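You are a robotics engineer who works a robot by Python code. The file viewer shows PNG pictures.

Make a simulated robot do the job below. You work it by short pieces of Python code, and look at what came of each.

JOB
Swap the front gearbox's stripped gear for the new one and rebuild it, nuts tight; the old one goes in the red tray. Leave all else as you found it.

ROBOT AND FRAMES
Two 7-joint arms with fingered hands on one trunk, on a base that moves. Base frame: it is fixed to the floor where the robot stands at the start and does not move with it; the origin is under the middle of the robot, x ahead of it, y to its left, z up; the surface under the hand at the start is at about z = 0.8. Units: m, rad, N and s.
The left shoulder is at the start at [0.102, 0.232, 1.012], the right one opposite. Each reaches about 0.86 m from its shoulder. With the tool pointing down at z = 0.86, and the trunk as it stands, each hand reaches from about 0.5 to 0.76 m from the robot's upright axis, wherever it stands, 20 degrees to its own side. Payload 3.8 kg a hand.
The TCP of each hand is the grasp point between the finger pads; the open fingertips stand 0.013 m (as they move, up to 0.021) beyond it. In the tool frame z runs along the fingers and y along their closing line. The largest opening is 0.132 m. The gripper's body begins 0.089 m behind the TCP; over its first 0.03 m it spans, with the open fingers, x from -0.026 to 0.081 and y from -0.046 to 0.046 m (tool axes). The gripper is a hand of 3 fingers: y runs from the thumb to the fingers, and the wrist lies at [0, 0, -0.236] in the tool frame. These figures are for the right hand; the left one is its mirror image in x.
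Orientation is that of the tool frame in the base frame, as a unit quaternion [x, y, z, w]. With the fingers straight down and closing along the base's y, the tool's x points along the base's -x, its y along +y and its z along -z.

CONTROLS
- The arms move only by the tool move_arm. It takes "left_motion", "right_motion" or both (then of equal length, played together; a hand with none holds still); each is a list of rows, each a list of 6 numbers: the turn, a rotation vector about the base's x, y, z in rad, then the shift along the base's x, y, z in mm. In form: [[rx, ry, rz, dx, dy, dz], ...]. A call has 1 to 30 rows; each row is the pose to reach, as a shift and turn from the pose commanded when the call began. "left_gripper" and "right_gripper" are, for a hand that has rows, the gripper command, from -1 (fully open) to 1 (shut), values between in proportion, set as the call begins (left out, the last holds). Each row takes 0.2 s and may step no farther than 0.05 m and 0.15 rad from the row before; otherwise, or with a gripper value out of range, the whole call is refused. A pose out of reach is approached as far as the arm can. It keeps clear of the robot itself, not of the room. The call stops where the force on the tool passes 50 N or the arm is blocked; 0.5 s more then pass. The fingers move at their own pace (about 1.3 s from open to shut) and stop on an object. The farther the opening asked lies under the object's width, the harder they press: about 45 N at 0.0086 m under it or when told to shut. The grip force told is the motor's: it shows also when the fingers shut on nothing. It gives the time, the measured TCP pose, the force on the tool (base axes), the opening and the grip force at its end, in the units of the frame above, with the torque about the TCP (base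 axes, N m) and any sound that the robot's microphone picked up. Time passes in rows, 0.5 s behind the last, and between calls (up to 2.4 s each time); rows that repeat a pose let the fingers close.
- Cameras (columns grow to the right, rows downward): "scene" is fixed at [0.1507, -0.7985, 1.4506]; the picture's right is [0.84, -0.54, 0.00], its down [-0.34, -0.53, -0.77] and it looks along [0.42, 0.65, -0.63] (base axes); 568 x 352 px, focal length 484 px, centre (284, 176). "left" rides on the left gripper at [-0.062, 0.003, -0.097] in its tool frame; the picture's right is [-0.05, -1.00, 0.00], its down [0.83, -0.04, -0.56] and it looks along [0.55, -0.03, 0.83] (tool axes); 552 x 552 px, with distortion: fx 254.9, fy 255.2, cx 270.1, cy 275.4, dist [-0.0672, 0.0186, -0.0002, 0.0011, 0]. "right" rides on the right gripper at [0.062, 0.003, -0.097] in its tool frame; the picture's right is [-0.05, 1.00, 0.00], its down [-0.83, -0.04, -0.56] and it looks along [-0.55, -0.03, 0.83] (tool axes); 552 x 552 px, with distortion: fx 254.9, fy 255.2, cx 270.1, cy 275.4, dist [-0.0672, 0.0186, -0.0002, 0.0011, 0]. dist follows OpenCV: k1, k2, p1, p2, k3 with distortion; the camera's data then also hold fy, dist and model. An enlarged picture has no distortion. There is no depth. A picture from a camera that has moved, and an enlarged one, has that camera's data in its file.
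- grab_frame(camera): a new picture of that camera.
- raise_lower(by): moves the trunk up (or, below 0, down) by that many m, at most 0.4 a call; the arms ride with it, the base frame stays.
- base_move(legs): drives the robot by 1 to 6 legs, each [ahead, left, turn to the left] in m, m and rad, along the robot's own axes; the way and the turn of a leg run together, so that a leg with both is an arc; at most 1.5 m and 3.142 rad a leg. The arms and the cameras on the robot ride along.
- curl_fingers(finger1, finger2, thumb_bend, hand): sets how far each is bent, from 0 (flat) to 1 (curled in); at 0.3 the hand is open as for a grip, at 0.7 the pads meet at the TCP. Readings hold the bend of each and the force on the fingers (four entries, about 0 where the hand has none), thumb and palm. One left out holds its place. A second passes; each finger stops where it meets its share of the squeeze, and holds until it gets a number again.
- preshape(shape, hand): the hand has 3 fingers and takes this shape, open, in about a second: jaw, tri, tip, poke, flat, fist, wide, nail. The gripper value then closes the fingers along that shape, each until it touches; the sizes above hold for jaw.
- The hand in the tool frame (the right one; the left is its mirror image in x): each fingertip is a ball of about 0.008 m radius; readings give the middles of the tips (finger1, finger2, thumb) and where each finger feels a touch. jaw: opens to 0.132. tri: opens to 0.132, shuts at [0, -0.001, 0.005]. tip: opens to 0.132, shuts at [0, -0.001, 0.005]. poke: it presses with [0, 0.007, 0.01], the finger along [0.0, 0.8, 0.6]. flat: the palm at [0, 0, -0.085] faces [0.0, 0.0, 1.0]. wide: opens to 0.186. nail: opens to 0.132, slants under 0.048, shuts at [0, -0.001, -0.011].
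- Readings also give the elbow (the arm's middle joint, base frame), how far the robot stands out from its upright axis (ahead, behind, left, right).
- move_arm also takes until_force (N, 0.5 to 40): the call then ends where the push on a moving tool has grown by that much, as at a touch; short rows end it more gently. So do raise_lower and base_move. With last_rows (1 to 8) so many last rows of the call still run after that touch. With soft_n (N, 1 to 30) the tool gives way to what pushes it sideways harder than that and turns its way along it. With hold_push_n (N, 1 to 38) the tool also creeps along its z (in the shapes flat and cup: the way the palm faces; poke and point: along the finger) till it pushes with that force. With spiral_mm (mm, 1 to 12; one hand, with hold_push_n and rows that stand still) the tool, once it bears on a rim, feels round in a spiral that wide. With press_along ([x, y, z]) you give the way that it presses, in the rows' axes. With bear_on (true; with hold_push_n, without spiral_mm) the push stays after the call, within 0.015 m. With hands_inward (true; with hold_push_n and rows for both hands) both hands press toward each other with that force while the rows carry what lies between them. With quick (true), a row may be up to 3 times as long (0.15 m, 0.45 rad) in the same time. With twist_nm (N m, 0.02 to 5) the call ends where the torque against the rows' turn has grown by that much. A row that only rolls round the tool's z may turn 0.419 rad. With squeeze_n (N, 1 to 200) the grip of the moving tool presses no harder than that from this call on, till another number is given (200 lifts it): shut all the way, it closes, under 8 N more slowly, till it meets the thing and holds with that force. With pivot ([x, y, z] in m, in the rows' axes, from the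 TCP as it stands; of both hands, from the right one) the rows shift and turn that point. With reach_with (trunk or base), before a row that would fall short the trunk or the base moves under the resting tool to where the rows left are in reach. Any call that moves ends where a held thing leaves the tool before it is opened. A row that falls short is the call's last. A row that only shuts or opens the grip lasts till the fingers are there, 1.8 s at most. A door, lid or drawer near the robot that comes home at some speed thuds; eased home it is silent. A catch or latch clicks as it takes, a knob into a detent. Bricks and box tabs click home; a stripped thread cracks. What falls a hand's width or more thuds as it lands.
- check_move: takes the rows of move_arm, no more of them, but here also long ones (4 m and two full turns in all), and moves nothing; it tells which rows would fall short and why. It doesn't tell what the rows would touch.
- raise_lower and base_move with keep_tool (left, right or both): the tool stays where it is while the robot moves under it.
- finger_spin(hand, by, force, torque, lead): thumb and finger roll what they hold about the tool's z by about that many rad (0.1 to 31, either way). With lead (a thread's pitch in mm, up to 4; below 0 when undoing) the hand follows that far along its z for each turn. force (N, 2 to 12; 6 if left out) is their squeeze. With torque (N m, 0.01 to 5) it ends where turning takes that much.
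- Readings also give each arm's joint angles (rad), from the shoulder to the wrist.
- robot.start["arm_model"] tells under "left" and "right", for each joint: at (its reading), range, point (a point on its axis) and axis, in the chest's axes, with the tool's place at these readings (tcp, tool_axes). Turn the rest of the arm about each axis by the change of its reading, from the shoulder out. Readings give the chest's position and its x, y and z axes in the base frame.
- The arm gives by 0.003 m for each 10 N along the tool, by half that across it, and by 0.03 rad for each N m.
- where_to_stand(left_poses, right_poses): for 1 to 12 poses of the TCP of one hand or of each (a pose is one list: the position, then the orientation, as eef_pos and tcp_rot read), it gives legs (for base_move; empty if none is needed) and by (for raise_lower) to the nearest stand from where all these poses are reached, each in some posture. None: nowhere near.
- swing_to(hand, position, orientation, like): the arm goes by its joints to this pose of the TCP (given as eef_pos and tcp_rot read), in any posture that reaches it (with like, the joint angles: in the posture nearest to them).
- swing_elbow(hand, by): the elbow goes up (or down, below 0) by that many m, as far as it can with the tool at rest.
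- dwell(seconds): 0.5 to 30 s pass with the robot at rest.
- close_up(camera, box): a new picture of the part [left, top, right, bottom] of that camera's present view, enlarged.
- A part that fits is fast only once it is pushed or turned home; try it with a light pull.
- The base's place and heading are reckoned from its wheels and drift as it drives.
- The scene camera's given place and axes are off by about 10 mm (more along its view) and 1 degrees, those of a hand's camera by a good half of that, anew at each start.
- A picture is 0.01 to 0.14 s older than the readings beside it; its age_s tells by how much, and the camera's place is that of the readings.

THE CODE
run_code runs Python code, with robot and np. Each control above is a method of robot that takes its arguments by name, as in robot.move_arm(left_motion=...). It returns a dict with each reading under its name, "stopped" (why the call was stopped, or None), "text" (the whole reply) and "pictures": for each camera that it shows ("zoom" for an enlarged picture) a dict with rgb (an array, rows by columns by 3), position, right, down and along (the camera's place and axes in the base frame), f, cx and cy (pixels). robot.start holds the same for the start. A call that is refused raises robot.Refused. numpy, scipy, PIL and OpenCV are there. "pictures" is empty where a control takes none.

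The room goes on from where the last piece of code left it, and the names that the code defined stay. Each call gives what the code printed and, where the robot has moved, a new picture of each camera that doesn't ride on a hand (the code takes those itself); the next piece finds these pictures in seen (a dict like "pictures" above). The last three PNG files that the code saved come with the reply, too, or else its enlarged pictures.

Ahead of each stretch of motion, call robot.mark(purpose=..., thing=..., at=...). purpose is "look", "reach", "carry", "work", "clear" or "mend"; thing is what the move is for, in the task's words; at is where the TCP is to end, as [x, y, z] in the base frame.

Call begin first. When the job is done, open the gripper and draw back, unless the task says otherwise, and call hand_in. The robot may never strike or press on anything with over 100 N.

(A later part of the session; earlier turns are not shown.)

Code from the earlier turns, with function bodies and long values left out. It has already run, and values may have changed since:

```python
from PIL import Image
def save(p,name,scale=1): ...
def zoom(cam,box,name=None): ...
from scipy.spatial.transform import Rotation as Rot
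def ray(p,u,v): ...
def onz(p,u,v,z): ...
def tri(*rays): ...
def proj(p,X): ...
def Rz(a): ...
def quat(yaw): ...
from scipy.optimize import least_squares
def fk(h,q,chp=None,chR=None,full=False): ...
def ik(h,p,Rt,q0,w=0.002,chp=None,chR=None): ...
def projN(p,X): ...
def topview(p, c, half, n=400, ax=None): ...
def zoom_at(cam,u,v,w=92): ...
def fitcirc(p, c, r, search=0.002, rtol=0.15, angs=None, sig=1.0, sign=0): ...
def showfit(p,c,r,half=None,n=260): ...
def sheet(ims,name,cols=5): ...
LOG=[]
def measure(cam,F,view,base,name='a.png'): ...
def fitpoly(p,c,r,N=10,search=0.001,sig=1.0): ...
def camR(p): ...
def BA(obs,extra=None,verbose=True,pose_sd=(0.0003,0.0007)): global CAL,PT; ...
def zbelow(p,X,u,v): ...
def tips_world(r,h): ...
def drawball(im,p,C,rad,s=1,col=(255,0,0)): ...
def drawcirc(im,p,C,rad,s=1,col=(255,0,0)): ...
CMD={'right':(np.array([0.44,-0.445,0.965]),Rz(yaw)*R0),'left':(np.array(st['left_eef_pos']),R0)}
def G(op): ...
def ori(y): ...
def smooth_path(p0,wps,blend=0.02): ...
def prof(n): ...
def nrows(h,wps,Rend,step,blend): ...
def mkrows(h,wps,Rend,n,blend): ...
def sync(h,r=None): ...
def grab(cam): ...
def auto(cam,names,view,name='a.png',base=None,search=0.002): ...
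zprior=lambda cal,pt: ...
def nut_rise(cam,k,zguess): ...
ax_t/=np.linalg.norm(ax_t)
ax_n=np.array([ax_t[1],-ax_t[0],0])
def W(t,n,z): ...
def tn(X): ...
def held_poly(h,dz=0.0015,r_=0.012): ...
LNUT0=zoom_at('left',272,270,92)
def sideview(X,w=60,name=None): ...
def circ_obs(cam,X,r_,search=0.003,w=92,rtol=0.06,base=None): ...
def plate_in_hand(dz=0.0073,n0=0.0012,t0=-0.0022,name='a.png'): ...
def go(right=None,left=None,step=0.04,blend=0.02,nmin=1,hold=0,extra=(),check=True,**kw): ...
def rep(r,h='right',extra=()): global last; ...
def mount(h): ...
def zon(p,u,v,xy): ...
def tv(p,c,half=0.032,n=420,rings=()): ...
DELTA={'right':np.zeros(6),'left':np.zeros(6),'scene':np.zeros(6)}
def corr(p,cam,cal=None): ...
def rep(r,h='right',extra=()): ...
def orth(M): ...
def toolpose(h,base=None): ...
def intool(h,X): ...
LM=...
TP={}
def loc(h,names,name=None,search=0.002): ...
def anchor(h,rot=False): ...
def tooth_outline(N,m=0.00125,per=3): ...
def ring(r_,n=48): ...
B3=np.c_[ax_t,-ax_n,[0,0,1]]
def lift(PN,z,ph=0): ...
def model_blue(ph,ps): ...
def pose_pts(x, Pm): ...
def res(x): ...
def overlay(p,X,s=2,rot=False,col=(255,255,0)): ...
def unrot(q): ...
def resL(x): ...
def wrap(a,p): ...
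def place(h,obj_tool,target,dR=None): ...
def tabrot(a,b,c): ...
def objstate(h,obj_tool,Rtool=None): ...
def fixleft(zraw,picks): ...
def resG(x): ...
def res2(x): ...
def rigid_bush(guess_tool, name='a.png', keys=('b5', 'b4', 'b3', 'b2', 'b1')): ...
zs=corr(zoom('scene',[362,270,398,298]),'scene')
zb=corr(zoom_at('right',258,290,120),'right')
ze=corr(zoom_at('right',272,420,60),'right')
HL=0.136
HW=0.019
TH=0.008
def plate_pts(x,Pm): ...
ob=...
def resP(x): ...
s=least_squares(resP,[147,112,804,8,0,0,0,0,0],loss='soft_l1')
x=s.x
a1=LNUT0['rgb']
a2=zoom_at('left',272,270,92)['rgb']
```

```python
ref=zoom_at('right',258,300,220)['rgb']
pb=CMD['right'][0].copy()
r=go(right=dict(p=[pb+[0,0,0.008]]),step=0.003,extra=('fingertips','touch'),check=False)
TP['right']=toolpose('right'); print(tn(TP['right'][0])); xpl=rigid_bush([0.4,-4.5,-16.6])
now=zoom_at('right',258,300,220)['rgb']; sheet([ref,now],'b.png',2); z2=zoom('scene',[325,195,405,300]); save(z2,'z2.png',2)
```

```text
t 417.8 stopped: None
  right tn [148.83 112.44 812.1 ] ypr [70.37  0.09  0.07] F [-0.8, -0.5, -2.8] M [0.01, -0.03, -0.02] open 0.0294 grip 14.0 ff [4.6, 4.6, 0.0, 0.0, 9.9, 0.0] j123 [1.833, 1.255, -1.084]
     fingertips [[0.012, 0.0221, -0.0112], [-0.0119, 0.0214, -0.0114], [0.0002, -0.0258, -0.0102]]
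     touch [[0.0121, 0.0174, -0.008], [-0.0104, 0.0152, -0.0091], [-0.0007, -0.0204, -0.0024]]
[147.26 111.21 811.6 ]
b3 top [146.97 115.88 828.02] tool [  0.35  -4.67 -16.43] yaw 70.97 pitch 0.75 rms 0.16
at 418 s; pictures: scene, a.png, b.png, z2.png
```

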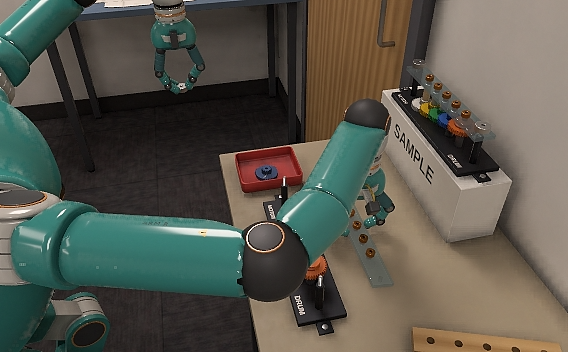

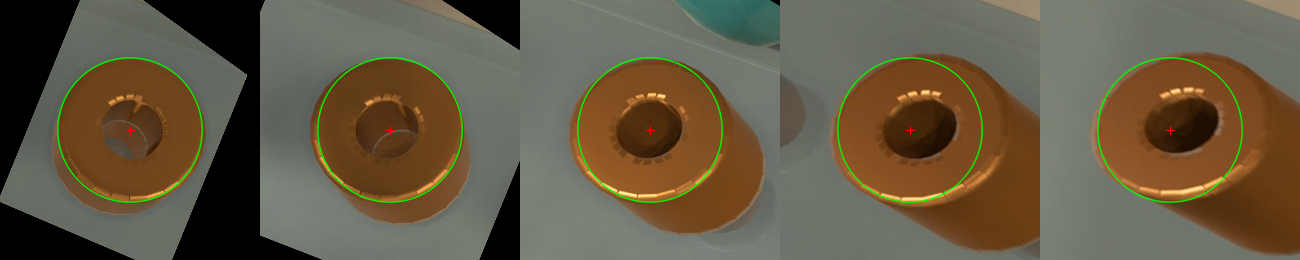

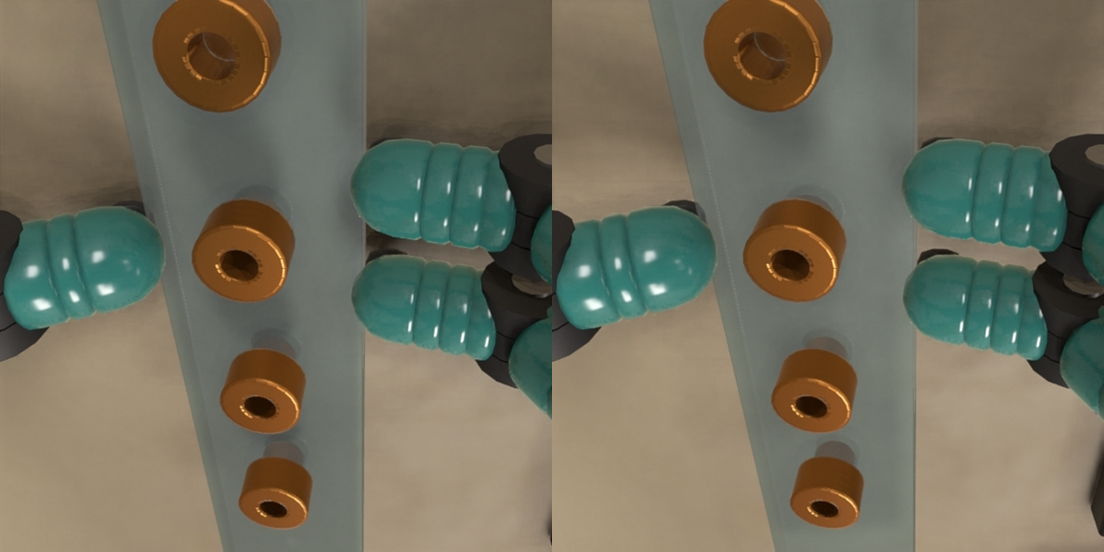

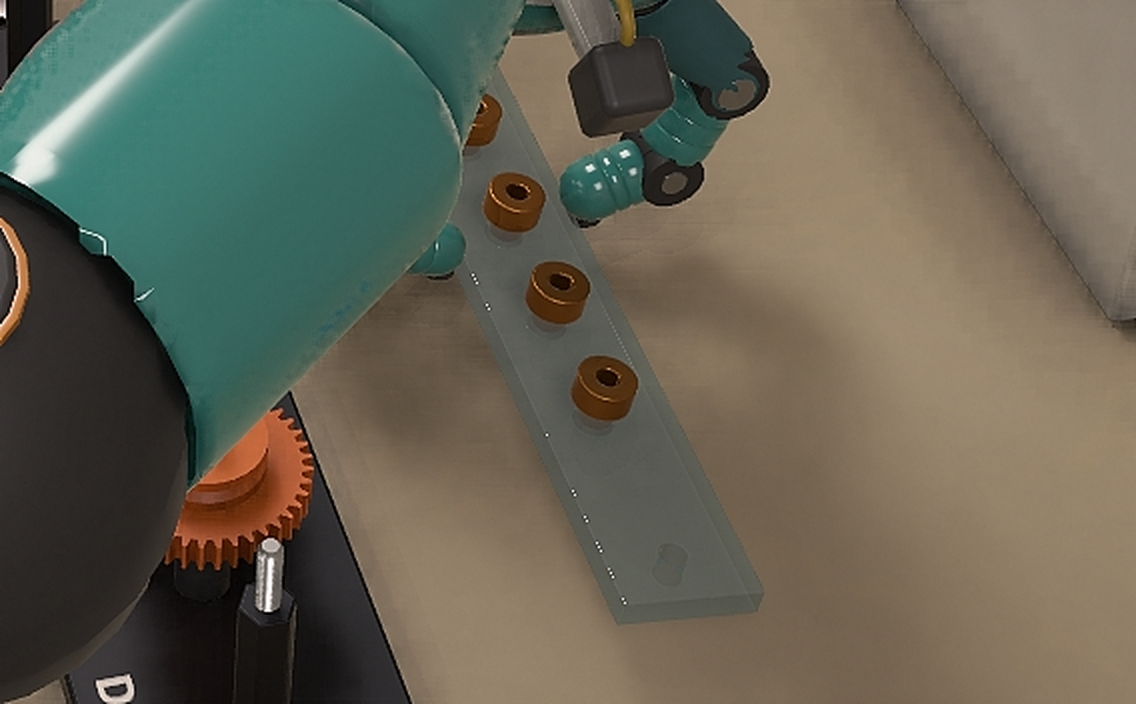

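```python
pb=CMD['right'][0].copy()
r=go(right=dict(p=[pb+[0,0,0.022]],R=tabrot(-8.9,0.4,-0.3)*CMD['right'][1]),nmin=9,extra=('fingertips','touch'))
TP['right']=toolpose('right'); print(tn(TP['right'][0])); xpl=rigid_bush([0.4,-4.6,-16.4])
now2=zoom_at('right',258,300,220)['rgb']; sheet([now,now2],'b.png',2); z2=zoom('scene',[325,180,405,290]); save(z2,'z2.png',2)
```

```text
t 419.9 stopped: None
  right tn [148.89 110.83 834.6 ] ypr [69.95  0.58 -8.83] F [0.4, 0.1, -1.2] M [0.03, 0.0, 0.02] open 0.0297 grip 13.9 ff [4.8, 5.7, 0.0, 0.0, 10.8, 0.0] j123 [1.843, 1.326, -1.068]
     fingertips [[0.012, 0.0221, -0.0112], [-0.0119, 0.0214, -0.0114], [0.0002, -0.0258, -0.0102]]
     touch [[0.0122, 0.0166, -0.0096], [-0.0112, 0.0164, -0.0081], [-0.0001, -0.0209, -0.0036]]
[148.12 110.25 835.71]
b3 top [147.93 112.66 853.07] tool [  0.39  -5.02 -16.78] yaw 69.83 pitch -0.51 rms 0.07
at 420 s; pictures: scene, a.png, b.png, z2.png
```

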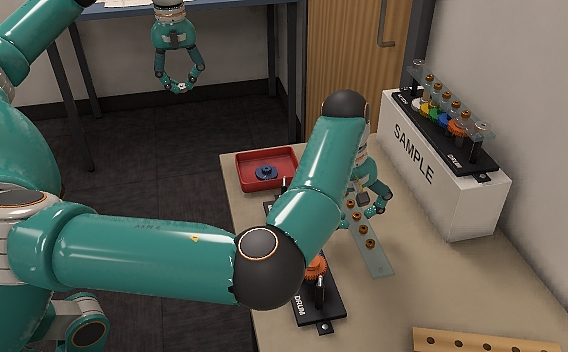

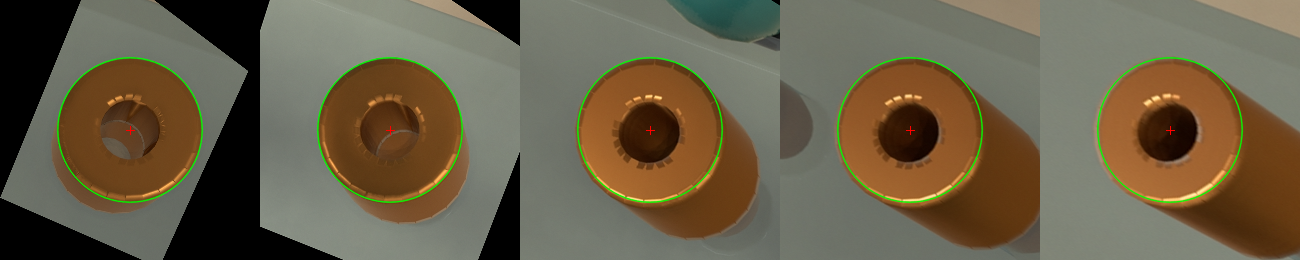

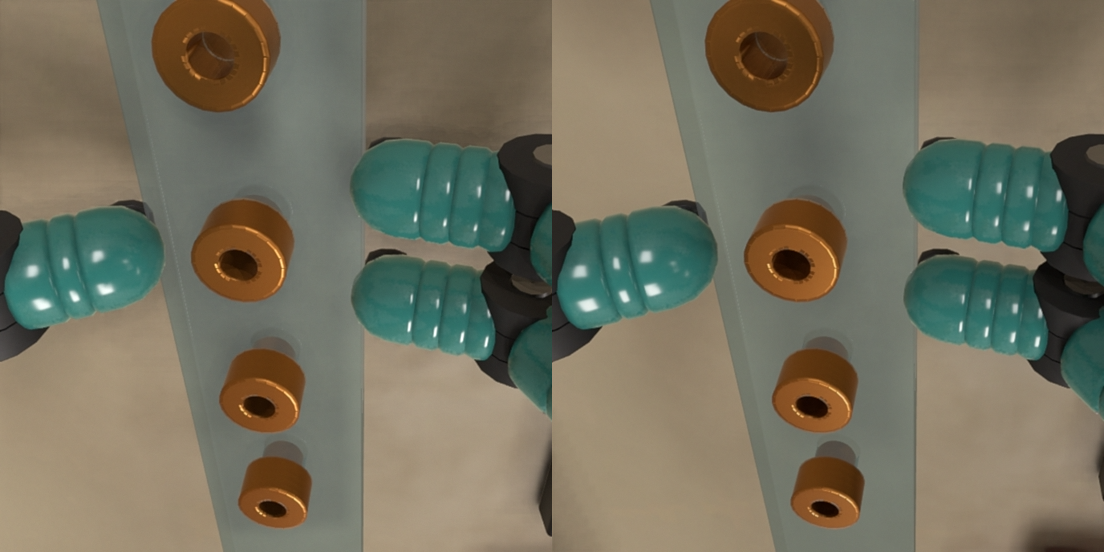

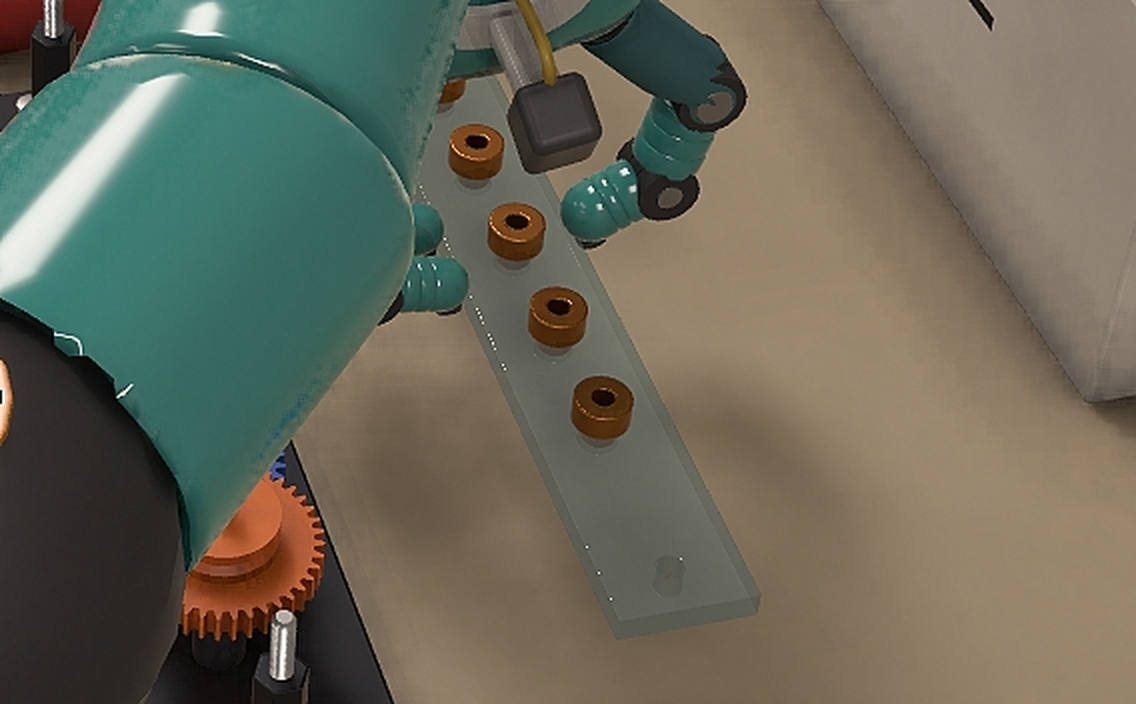

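```python
anchor('right'); pb=CMD['right'][0].copy()
r=go(right=dict(p=[np.r_[pb[:2],0.902],W(0.122,-0.0024,0.902),W(0.122,-0.0024,0.893)],R=tabrot(0,-0.4,0.55)*CMD['right'][1]),blend=0.03,step=0.018,extra=('touch',))
print(tn(toolpose('right')[0]))
save(grab('right'),'r.png',2); sideview(W(0.19,0,0.885),70,'z1.png'); z2=zoom('scene',[295,235,355,300]); save(z2,'z2.png',2)
```

```text
t 422.8 stopped: None
  right tn [121.75  -0.72 891.5 ] ypr [70.32 -0.03 -8.72] F [0.6, 0.6, -2.1] M [-0.03, 0.0, -0.01] open 0.0297 grip 14.6 ff [4.7, 5.7, 0.0, 0.1, 10.7, 0.0] j123 [1.843, 1.585, -0.935]
     touch [[0.0121, 0.0171, -0.009], [-0.0115, 0.0171, -0.0079], [0.0004, -0.0207, -0.0028]]
[120.08  -2.94 891.45]
at 423 s; pictures: scene, r.png, z1.png, z2.png
```

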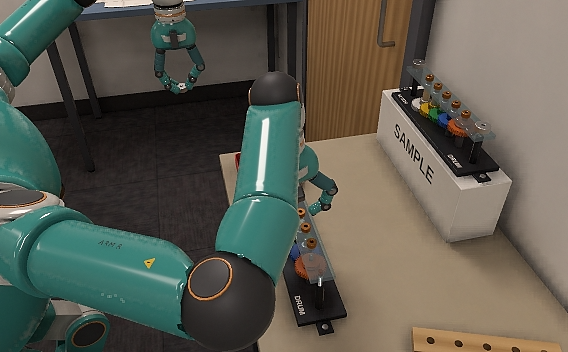

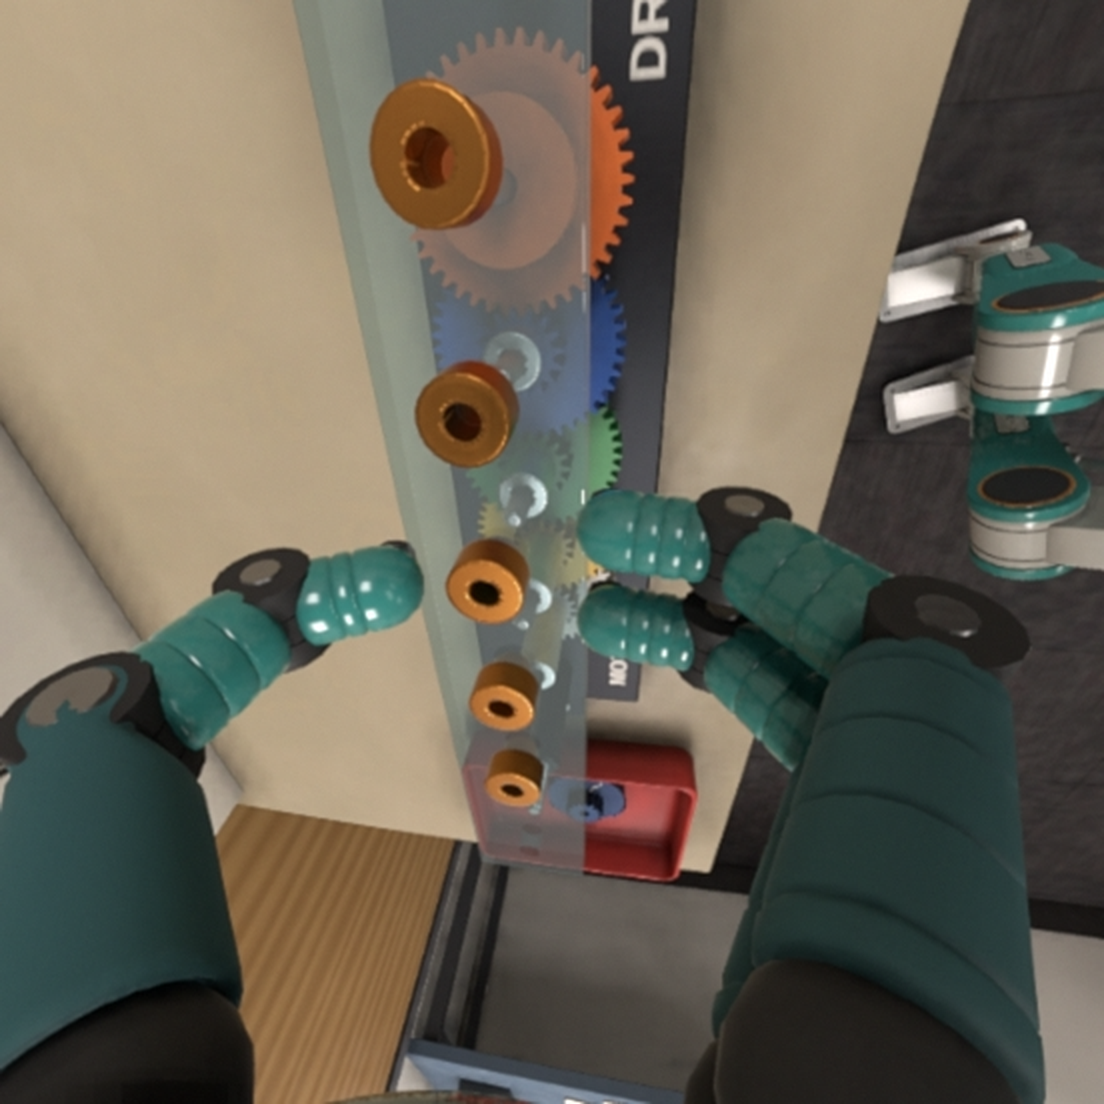

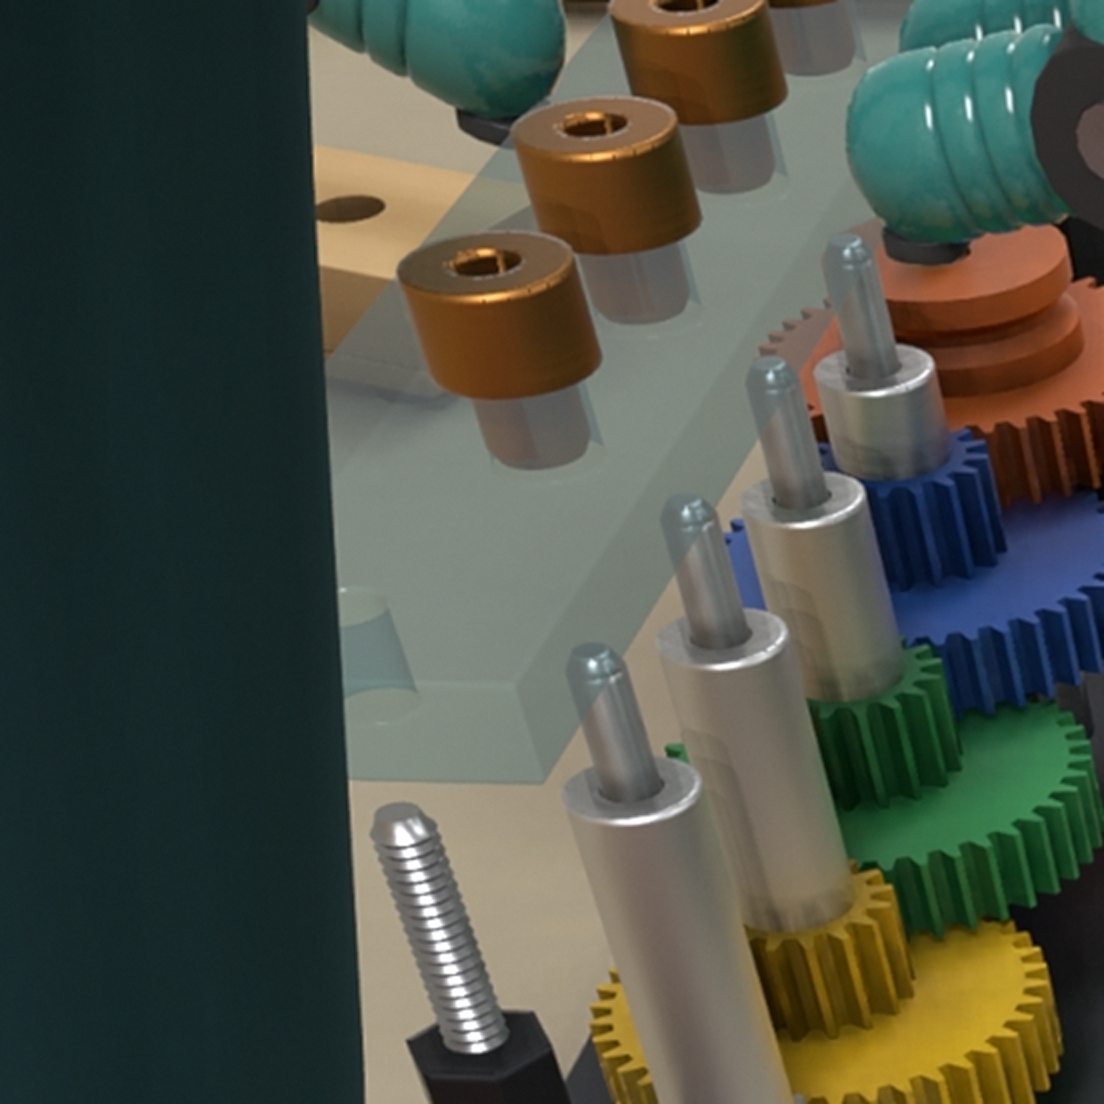

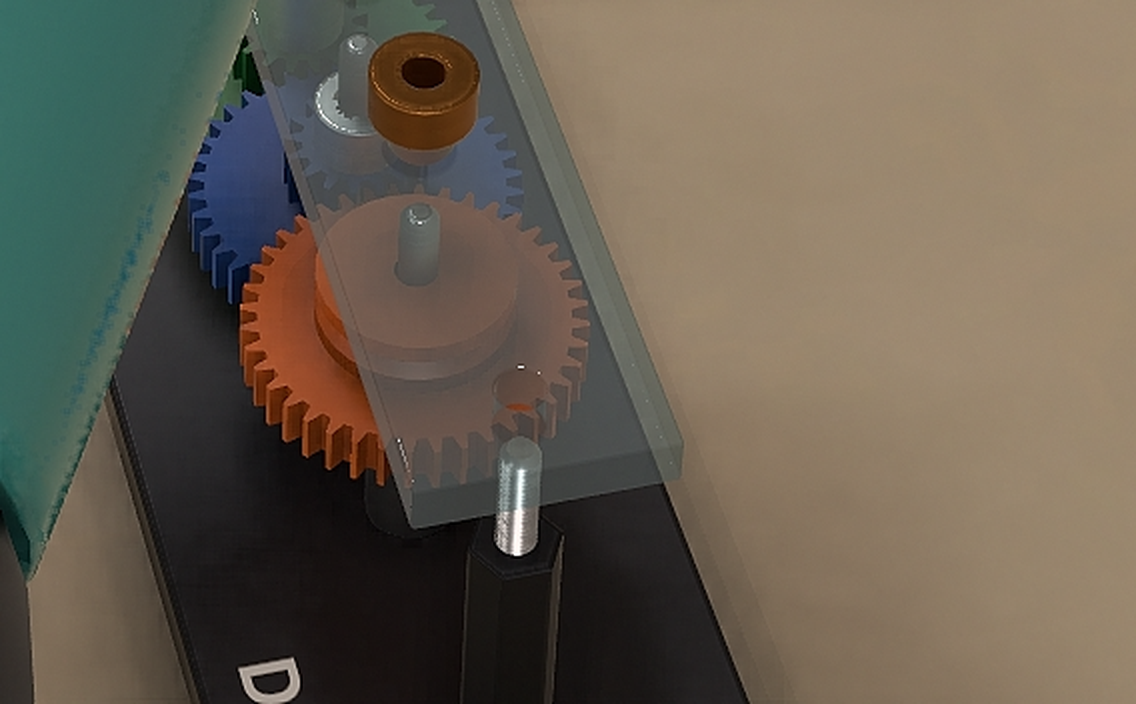

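```python
DELTA['left']=np.zeros(6); u,v=proj(corr(grab('left'),'left'),W(0.19,0,0.885)); zl_raw=zoom_at('left',u,v,70)
fixleft(zl_raw,{'studM':(402,811),'s1':(593,651),'s2':(688,500),'s3':(771,362),'s4':(846,241)}); zl_=corr(zl_raw,'left')
zs=corr(z2,'scene')
for k,q in (('studD',(519,447)),('s5',(419,212)),('s4',(358,42))): print(k,(projN(zs,LM[k][0])[0]+0.25)*2-q)
loc('right',['s3','s2','studM'],'b.png')
xpl=rigid_bush([0.4,-5,-16.7])
BH=0.0168
def fitplate(ob,x0,lines=()):
    def resP(x):
        r=[]
        for p,m,uv,isr in ob:
            X=plate_pts(x,np.array(m))[0]; off=x[6:9]/1000 if isr else 0
            r+=list((projN(p,X+off)[0]-uv)/p['f']*np.linalg.norm(X-p['position'])*1000/0.15)
        return np.r_[r,x[6:9]/0.4]
    s=least_squares(resP,np.r_[x0,0,0,0],loss='soft_l1'); x=s.x; print('plate',x,np.round(s.fun,1))
    print('hole D',tn(plate_pts(x,[-0.122,0,0])[0]),'hole M',tn(plate_pts(x,[0.122,0,0])[0])); return x
h2=lambda q:np.array(q)/2-0.25
ob=[(zs,(-HL,HW,TH),h2((411,489)),0),(zs,(-HL,HW,0),h2((411,528)),0),(zs,(-HL,-HW,TH),h2((683,443)),0),(zs,(-HL,-HW,0),h2((682,480)),0),(zs,(-0.122,0,TH),h2((519,389)),0),(zs,(-0.07,0,BH),h2((423,72)),0),
(zl_,(0.07,0,BH),unrot((484,262)),0),(zl_,(0.035,0,BH),unrot((593,124)),0),(zl_,(HL,HW,TH),unrot((516,683)),0),(zl_,(HL,HW,0),unrot((543,782)),0)]
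for i in range(5):
    X=xpl[:3]+(i-2)*0.035*ax_t; a=circ_obs('right',X,0.0078,0.002); ob.append((a['p'],((i-2)*0.035,0,BH-0.0003),projN(a['p'],a['c'])[0],1))
ze=corr(zoom_at('right',268,415,50),'right'); save(ze,'z3.png',2)
xP=fitplate(ob,[121,0,892,0,0,0])
```

```text
left delta [ 0.7107  0.2484 -0.3934 -0.2776  2.1222 -0.459 ] [ 0.2 -0.2 -0.7  0.8  1.   0.4  0.3 -1.4 -0.6  0.4]
studD [ 0.436 -0.638]
s5 [-0.1491 -1.523 ]
s4 [ 0.068  -0.3845]
right loc: tool tn [120.73  -2.73 892.46] ypr [70.47 -0.03 -8.82] cmd [122.   -2.4 893. ] delta [-0.3  0.9 -0.4 -1.4 -0.2 -0.2] res {'s3': 0.02, 's2': 0.04, 'studM': 0.02}
b3 top [120.35  -0.38 909.72] tool [  0.38  -4.97 -16.69] yaw 70.51 pitch 0.56 rms 0.09
plate [121.3866  -0.9615 893.0028   1.6804  -0.515    0.0533  -0.2633  -0.8197  -0.0227] [ 1.6  0.9 -1.4  0.2  0.9  0.6 -2.8  1.7  0.9 -1.7 -0.4 -2.9 -1.1  1.8  1.   0.3  2.4 -0.2 -3.7 -3.7  0.4  0.3 -0.1  0.  -0.3 -0.1 -0.3 -0.8  0.1
  0.8 -0.7 -2.  -0.1]
hole D [ -0.61  -0.85 891.91] hole M [243.38  -1.07 894.1 ]
at 423 s; pictures: b.png, a.png, z3.png
```

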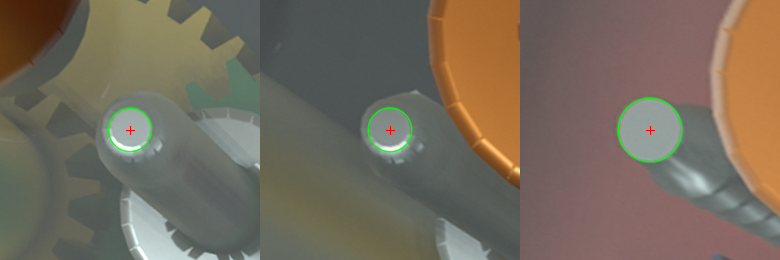

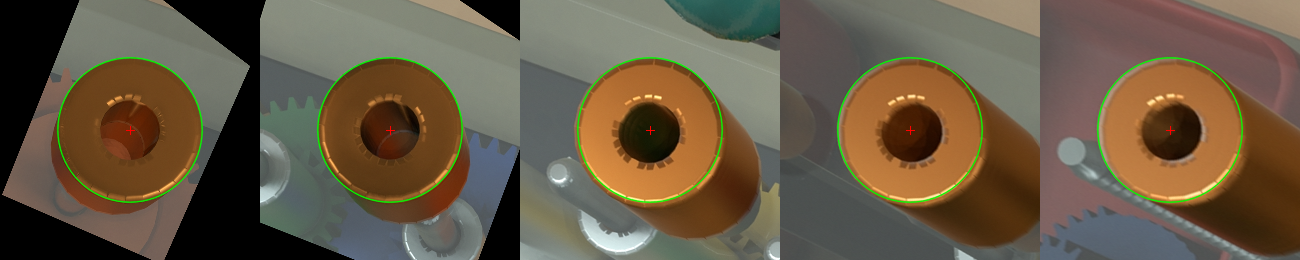

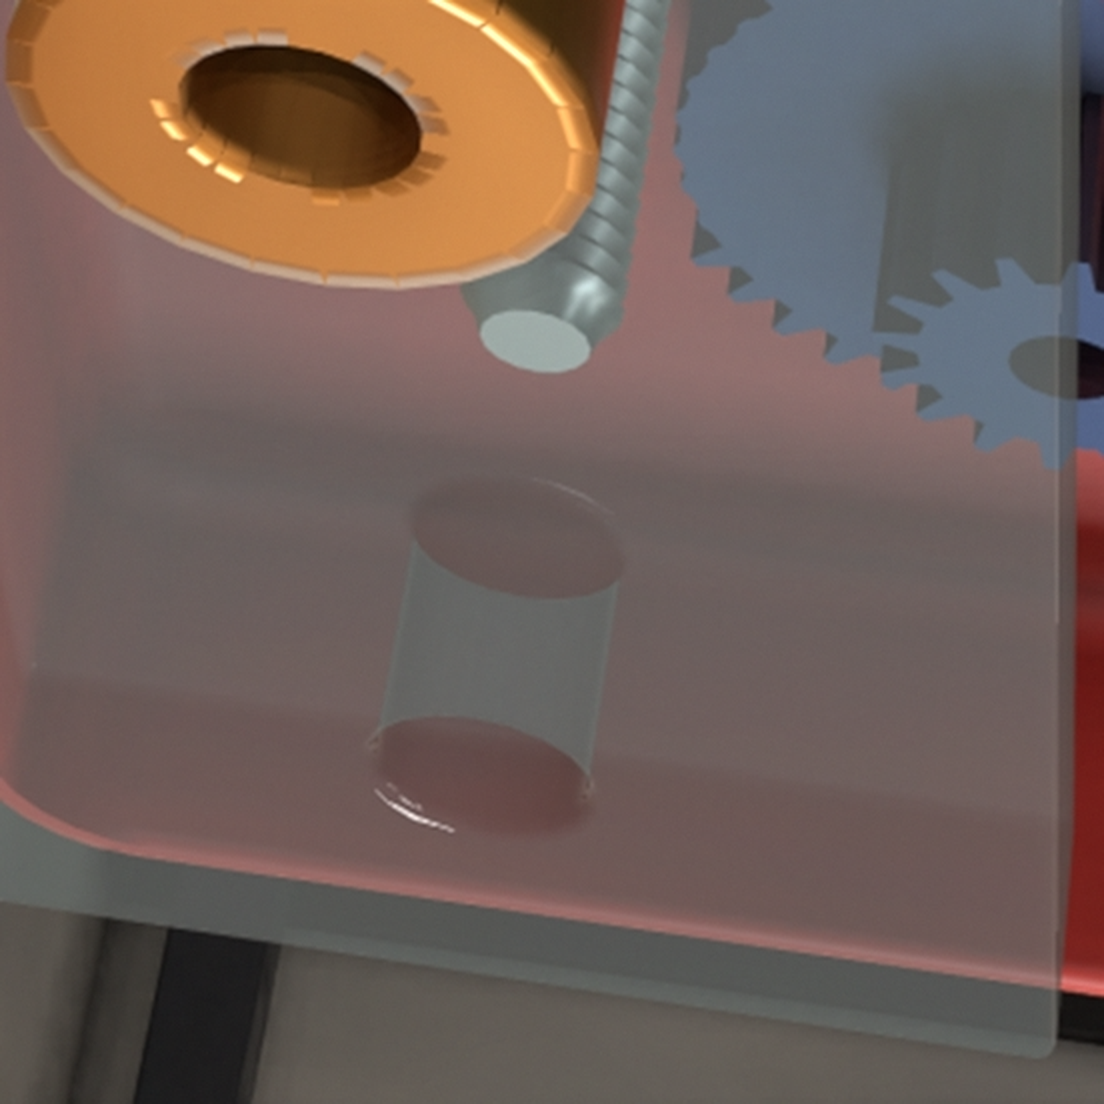

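```python
ob+=[(ze,(0.122,0,0),h2((518,537)),1),(ze,(0.122,0,TH),h2((483,777)),1)]
xP=fitplate(ob,xP[:6])
Cp=plate_pts(xP,[0,0,0])[0]+xP[6:9]/1000; GP=intool('right',Cp); print(GP)
RP_tool=TP['right'][1].inv()*Rot.from_matrix(B3@Rot.from_euler('ZYX',[xP[5],xP[4],xP[3]],degrees=True).as_matrix())
def platestate():
    p_,R_=TP['right']; C=p_+R_.apply(GP/1000); Rp=R_*RP_tool
    D,M=C+Rp.apply([-0.122,0,0]),C+Rp.apply([0.122,0,0]); print('hole D',tn(D),'hole M',tn(M),'tilt',np.round(np.degrees((Rot.from_matrix(B3).inv()*Rp).as_rotvec()),2)); return C,D,M
platestate()
C=plate_pts(xP,[0,0,0])[0]; d=W(0.12205,0,0.8888)-C; print(d*1000)
dR=tabrot(-0.8*xP[3],-xP[4],-xP[5])
p_,R_=TP['right']; shift=d+(R_.apply(GP/1000)-(dR*R_).apply(GP/1000))
r=go(right=dict(p=[CMD['right'][0]+shift-0.0003*ax_t],R=dR*CMD['right'][1]),nmin=4,until_force=3,check=False)
loc('right',['s3','s2','studM','s4'],'b.png'); platestate(); xpl=rigid_bush([0.4,-5,-16.7])
z2=zoom('scene',[300,255,345,295]); save(z2,'z2.png',2); ze=corr(zoom_at('right',268,415,50),'right'); save(ze,'z3.png',1)
```

```text
plate [121.3516  -0.9418 893.0174   1.6094  -0.5026   0.0445  -0.2447  -0.7887  -0.0578] [ 1.5  1.  -1.3  0.2  1.   0.5 -2.7  1.6  0.9 -1.7 -0.4 -2.9 -1.1  1.9  1.   0.5  2.5 -0.4 -3.6 -3.9  0.4  0.3 -0.   0.  -0.3 -0.1 -0.3 -0.9  0.
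  0.5  1.7 -0.3 -1.4  0.5 -0.6 -2.  -0.1]
hole D [ -0.64  -0.85 891.95] hole M [243.35  -1.04 894.09]
[ 0.21 -1.87 -0.22]
hole D [ -1.47  -0.82 891.89] hole M [242.52  -1.01 894.03] tilt [ 1.61 -0.5   0.05]
[ 1.1214  0.3425 -4.2174]
t 423.8 stopped: None
  right tn [121.48   0.32 888.7 ] ypr [70.52  0.27 -9.93] F [0.6, 0.7, -2.4] M [0.0, -0.02, 0.02] open 0.0298 grip 14.4 ff [5.3, 5.8, 0.0, 0.0, 11.2, 0.0] j123 [1.866, 1.59, -0.977]
right loc: tool tn [121.72  -0.72 889.12] ypr [ 70.54   0.38 -10.02] cmd [122.4   -1.45 888.74] delta [-0.4  0.5  0.5 -2.1  1.  -2.4] res {'s3': 0.23, 's2': 0.1, 'studM': 0.07, 's4': 0.49}
hole D [ -0.48   1.35 889.47] hole M [243.52   0.82 889.86] tilt [ 0.42 -0.09  0.12]
b3 top [121.48   1.16 906.57] tool [  0.36  -4.89 -16.85] yaw 70.5 pitch -0.01 rms 0.08
at 424 s; pictures: scene, a.png, z2.png, z3.png
```

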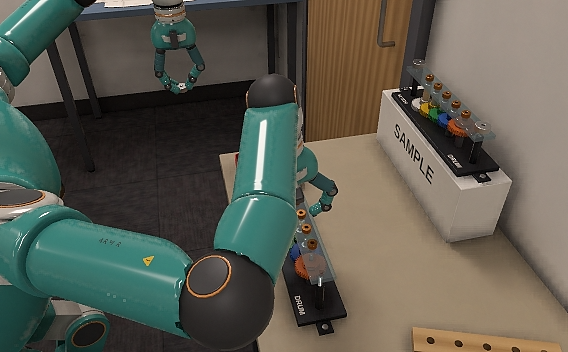

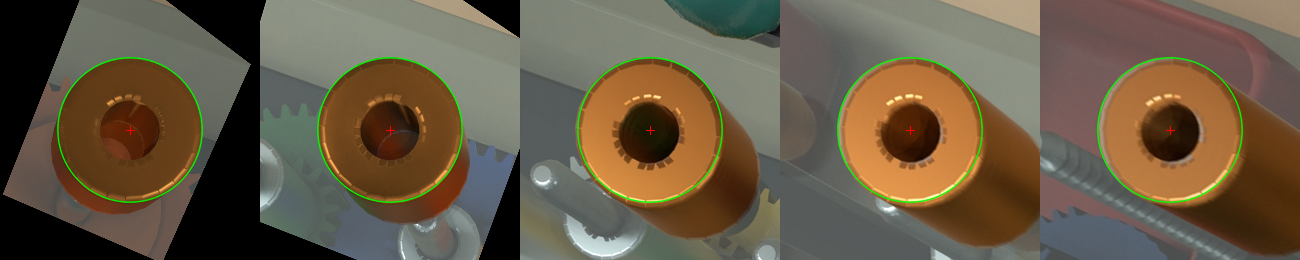

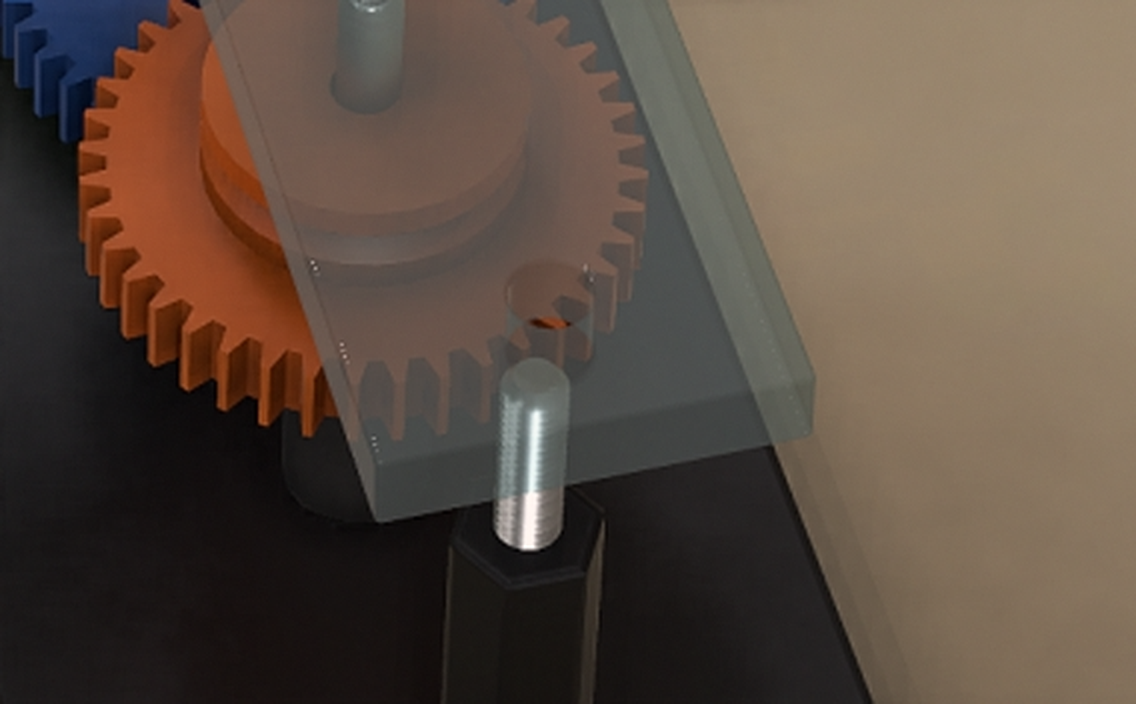

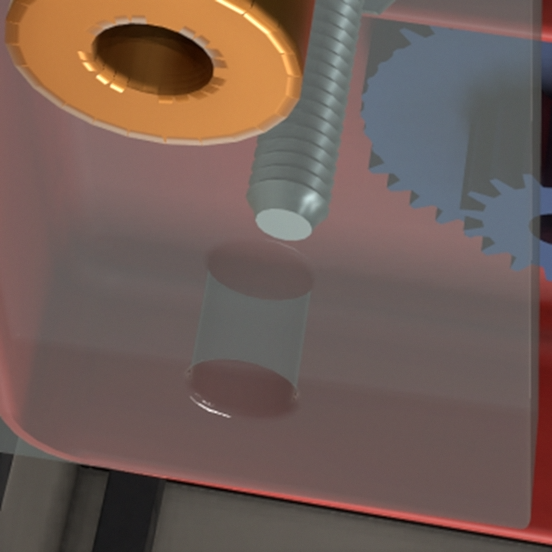

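```python
p1=CMD['right'][0]-0.0007*ax_n+0.0002*ax_t-[0,0,0.0015]
r=go(right=dict(p=[p1,p1-[0,0,0.0065]],R=tabrot(0,0,-0.08)*CMD['right'][1]),step=0.0015,blend=0.001,until_force=2.5,check=False,extra=('touch',))
loc('right',['s3','s2','s4'],'b.png'); platestate(); xpl=rigid_bush([0.4,-5,-16.7])
z2=zoom('scene',[300,255,345,295]); ze=corr(zoom_at('right',268,415,50),'right'); sheet([z2['rgb'],ze['rgb'],sideview(W(0.19,0,0.88),70)],'z3.png',3)
```

```text
t 425.8 stopped: None
  right tn [123.38  -1.2  879.9 ] ypr [70.43  0.52 -9.88] F [0.3, 0.0, -1.1] M [-0.03, -0.01, 0.01] open 0.0304 grip 14.3 ff [5.1, 4.5, 0.0, 0.1, 10.2, 0.1] j123 [1.848, 1.59, -0.983]
     touch [[0.0126, 0.017, -0.0106], [-0.0119, 0.0173, -0.01], [0.0, -0.0203, -0.0043]]
right loc: tool tn [123.02  -3.7  879.57] ypr [70.47  0.46 -9.92] cmd [122.6   -2.15 880.74] delta [ 2.7 -0.2  0.1  0.1  0.8  0.3] res {'s4': 0.03}
hole D [  0.82  -1.77 880.09] hole M [244.82  -2.01 880.14] tilt [ 0.52 -0.01  0.06]
b3 top [123.03  -2.77 897.29] tool [  0.13  -3.96 -17.29] yaw 70.61 pitch -1.95 rms 0.14
at 426 s; pictures: scene, b.png, a.png, z3.png
```

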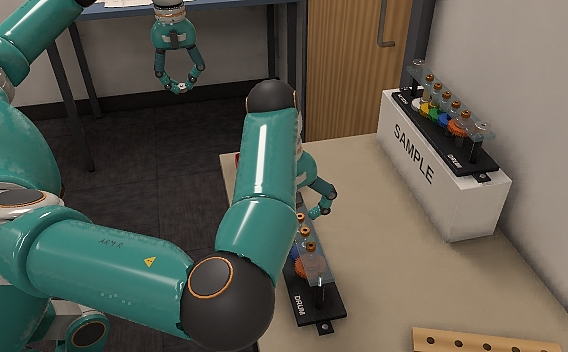

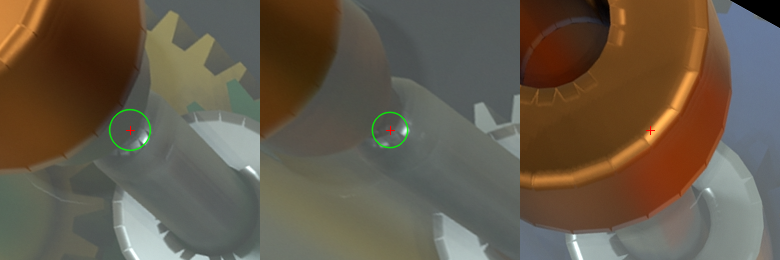

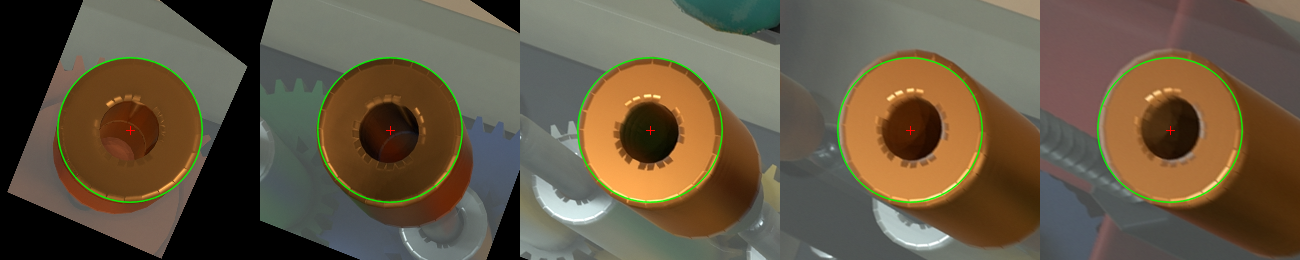

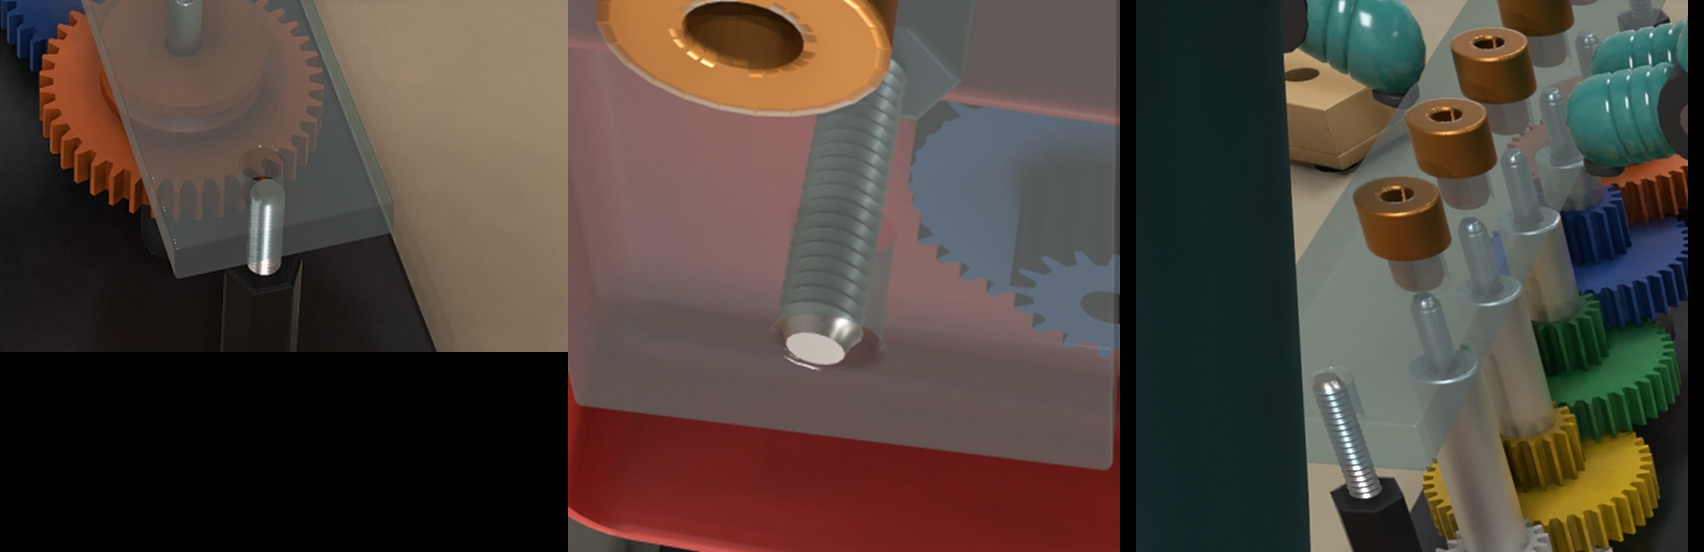

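```python
zs=corr(zoom('scene',[306,268,338,296]),'scene'); save(zs,'z2.png',2)
DELTA['left']=np.zeros(6); u,v=proj(corr(grab('left'),'left'),W(0.2,0,0.88)); zl_raw=zoom_at('left',u,v,55); Image.fromarray(overlay(zl_raw,np.zeros((0,3)),rot=True)).save('z1.png')
u,v=proj(corr(grab('left'),'left'),W(0.0,0,0.885)); zl2=zoom_at('left',u,v,25); Image.fromarray(overlay(zl2,np.zeros((0,3)),rot=True)).save('z3.png')
```

```text
at 426 s; pictures: z2.png, z1.png, z3.png
```

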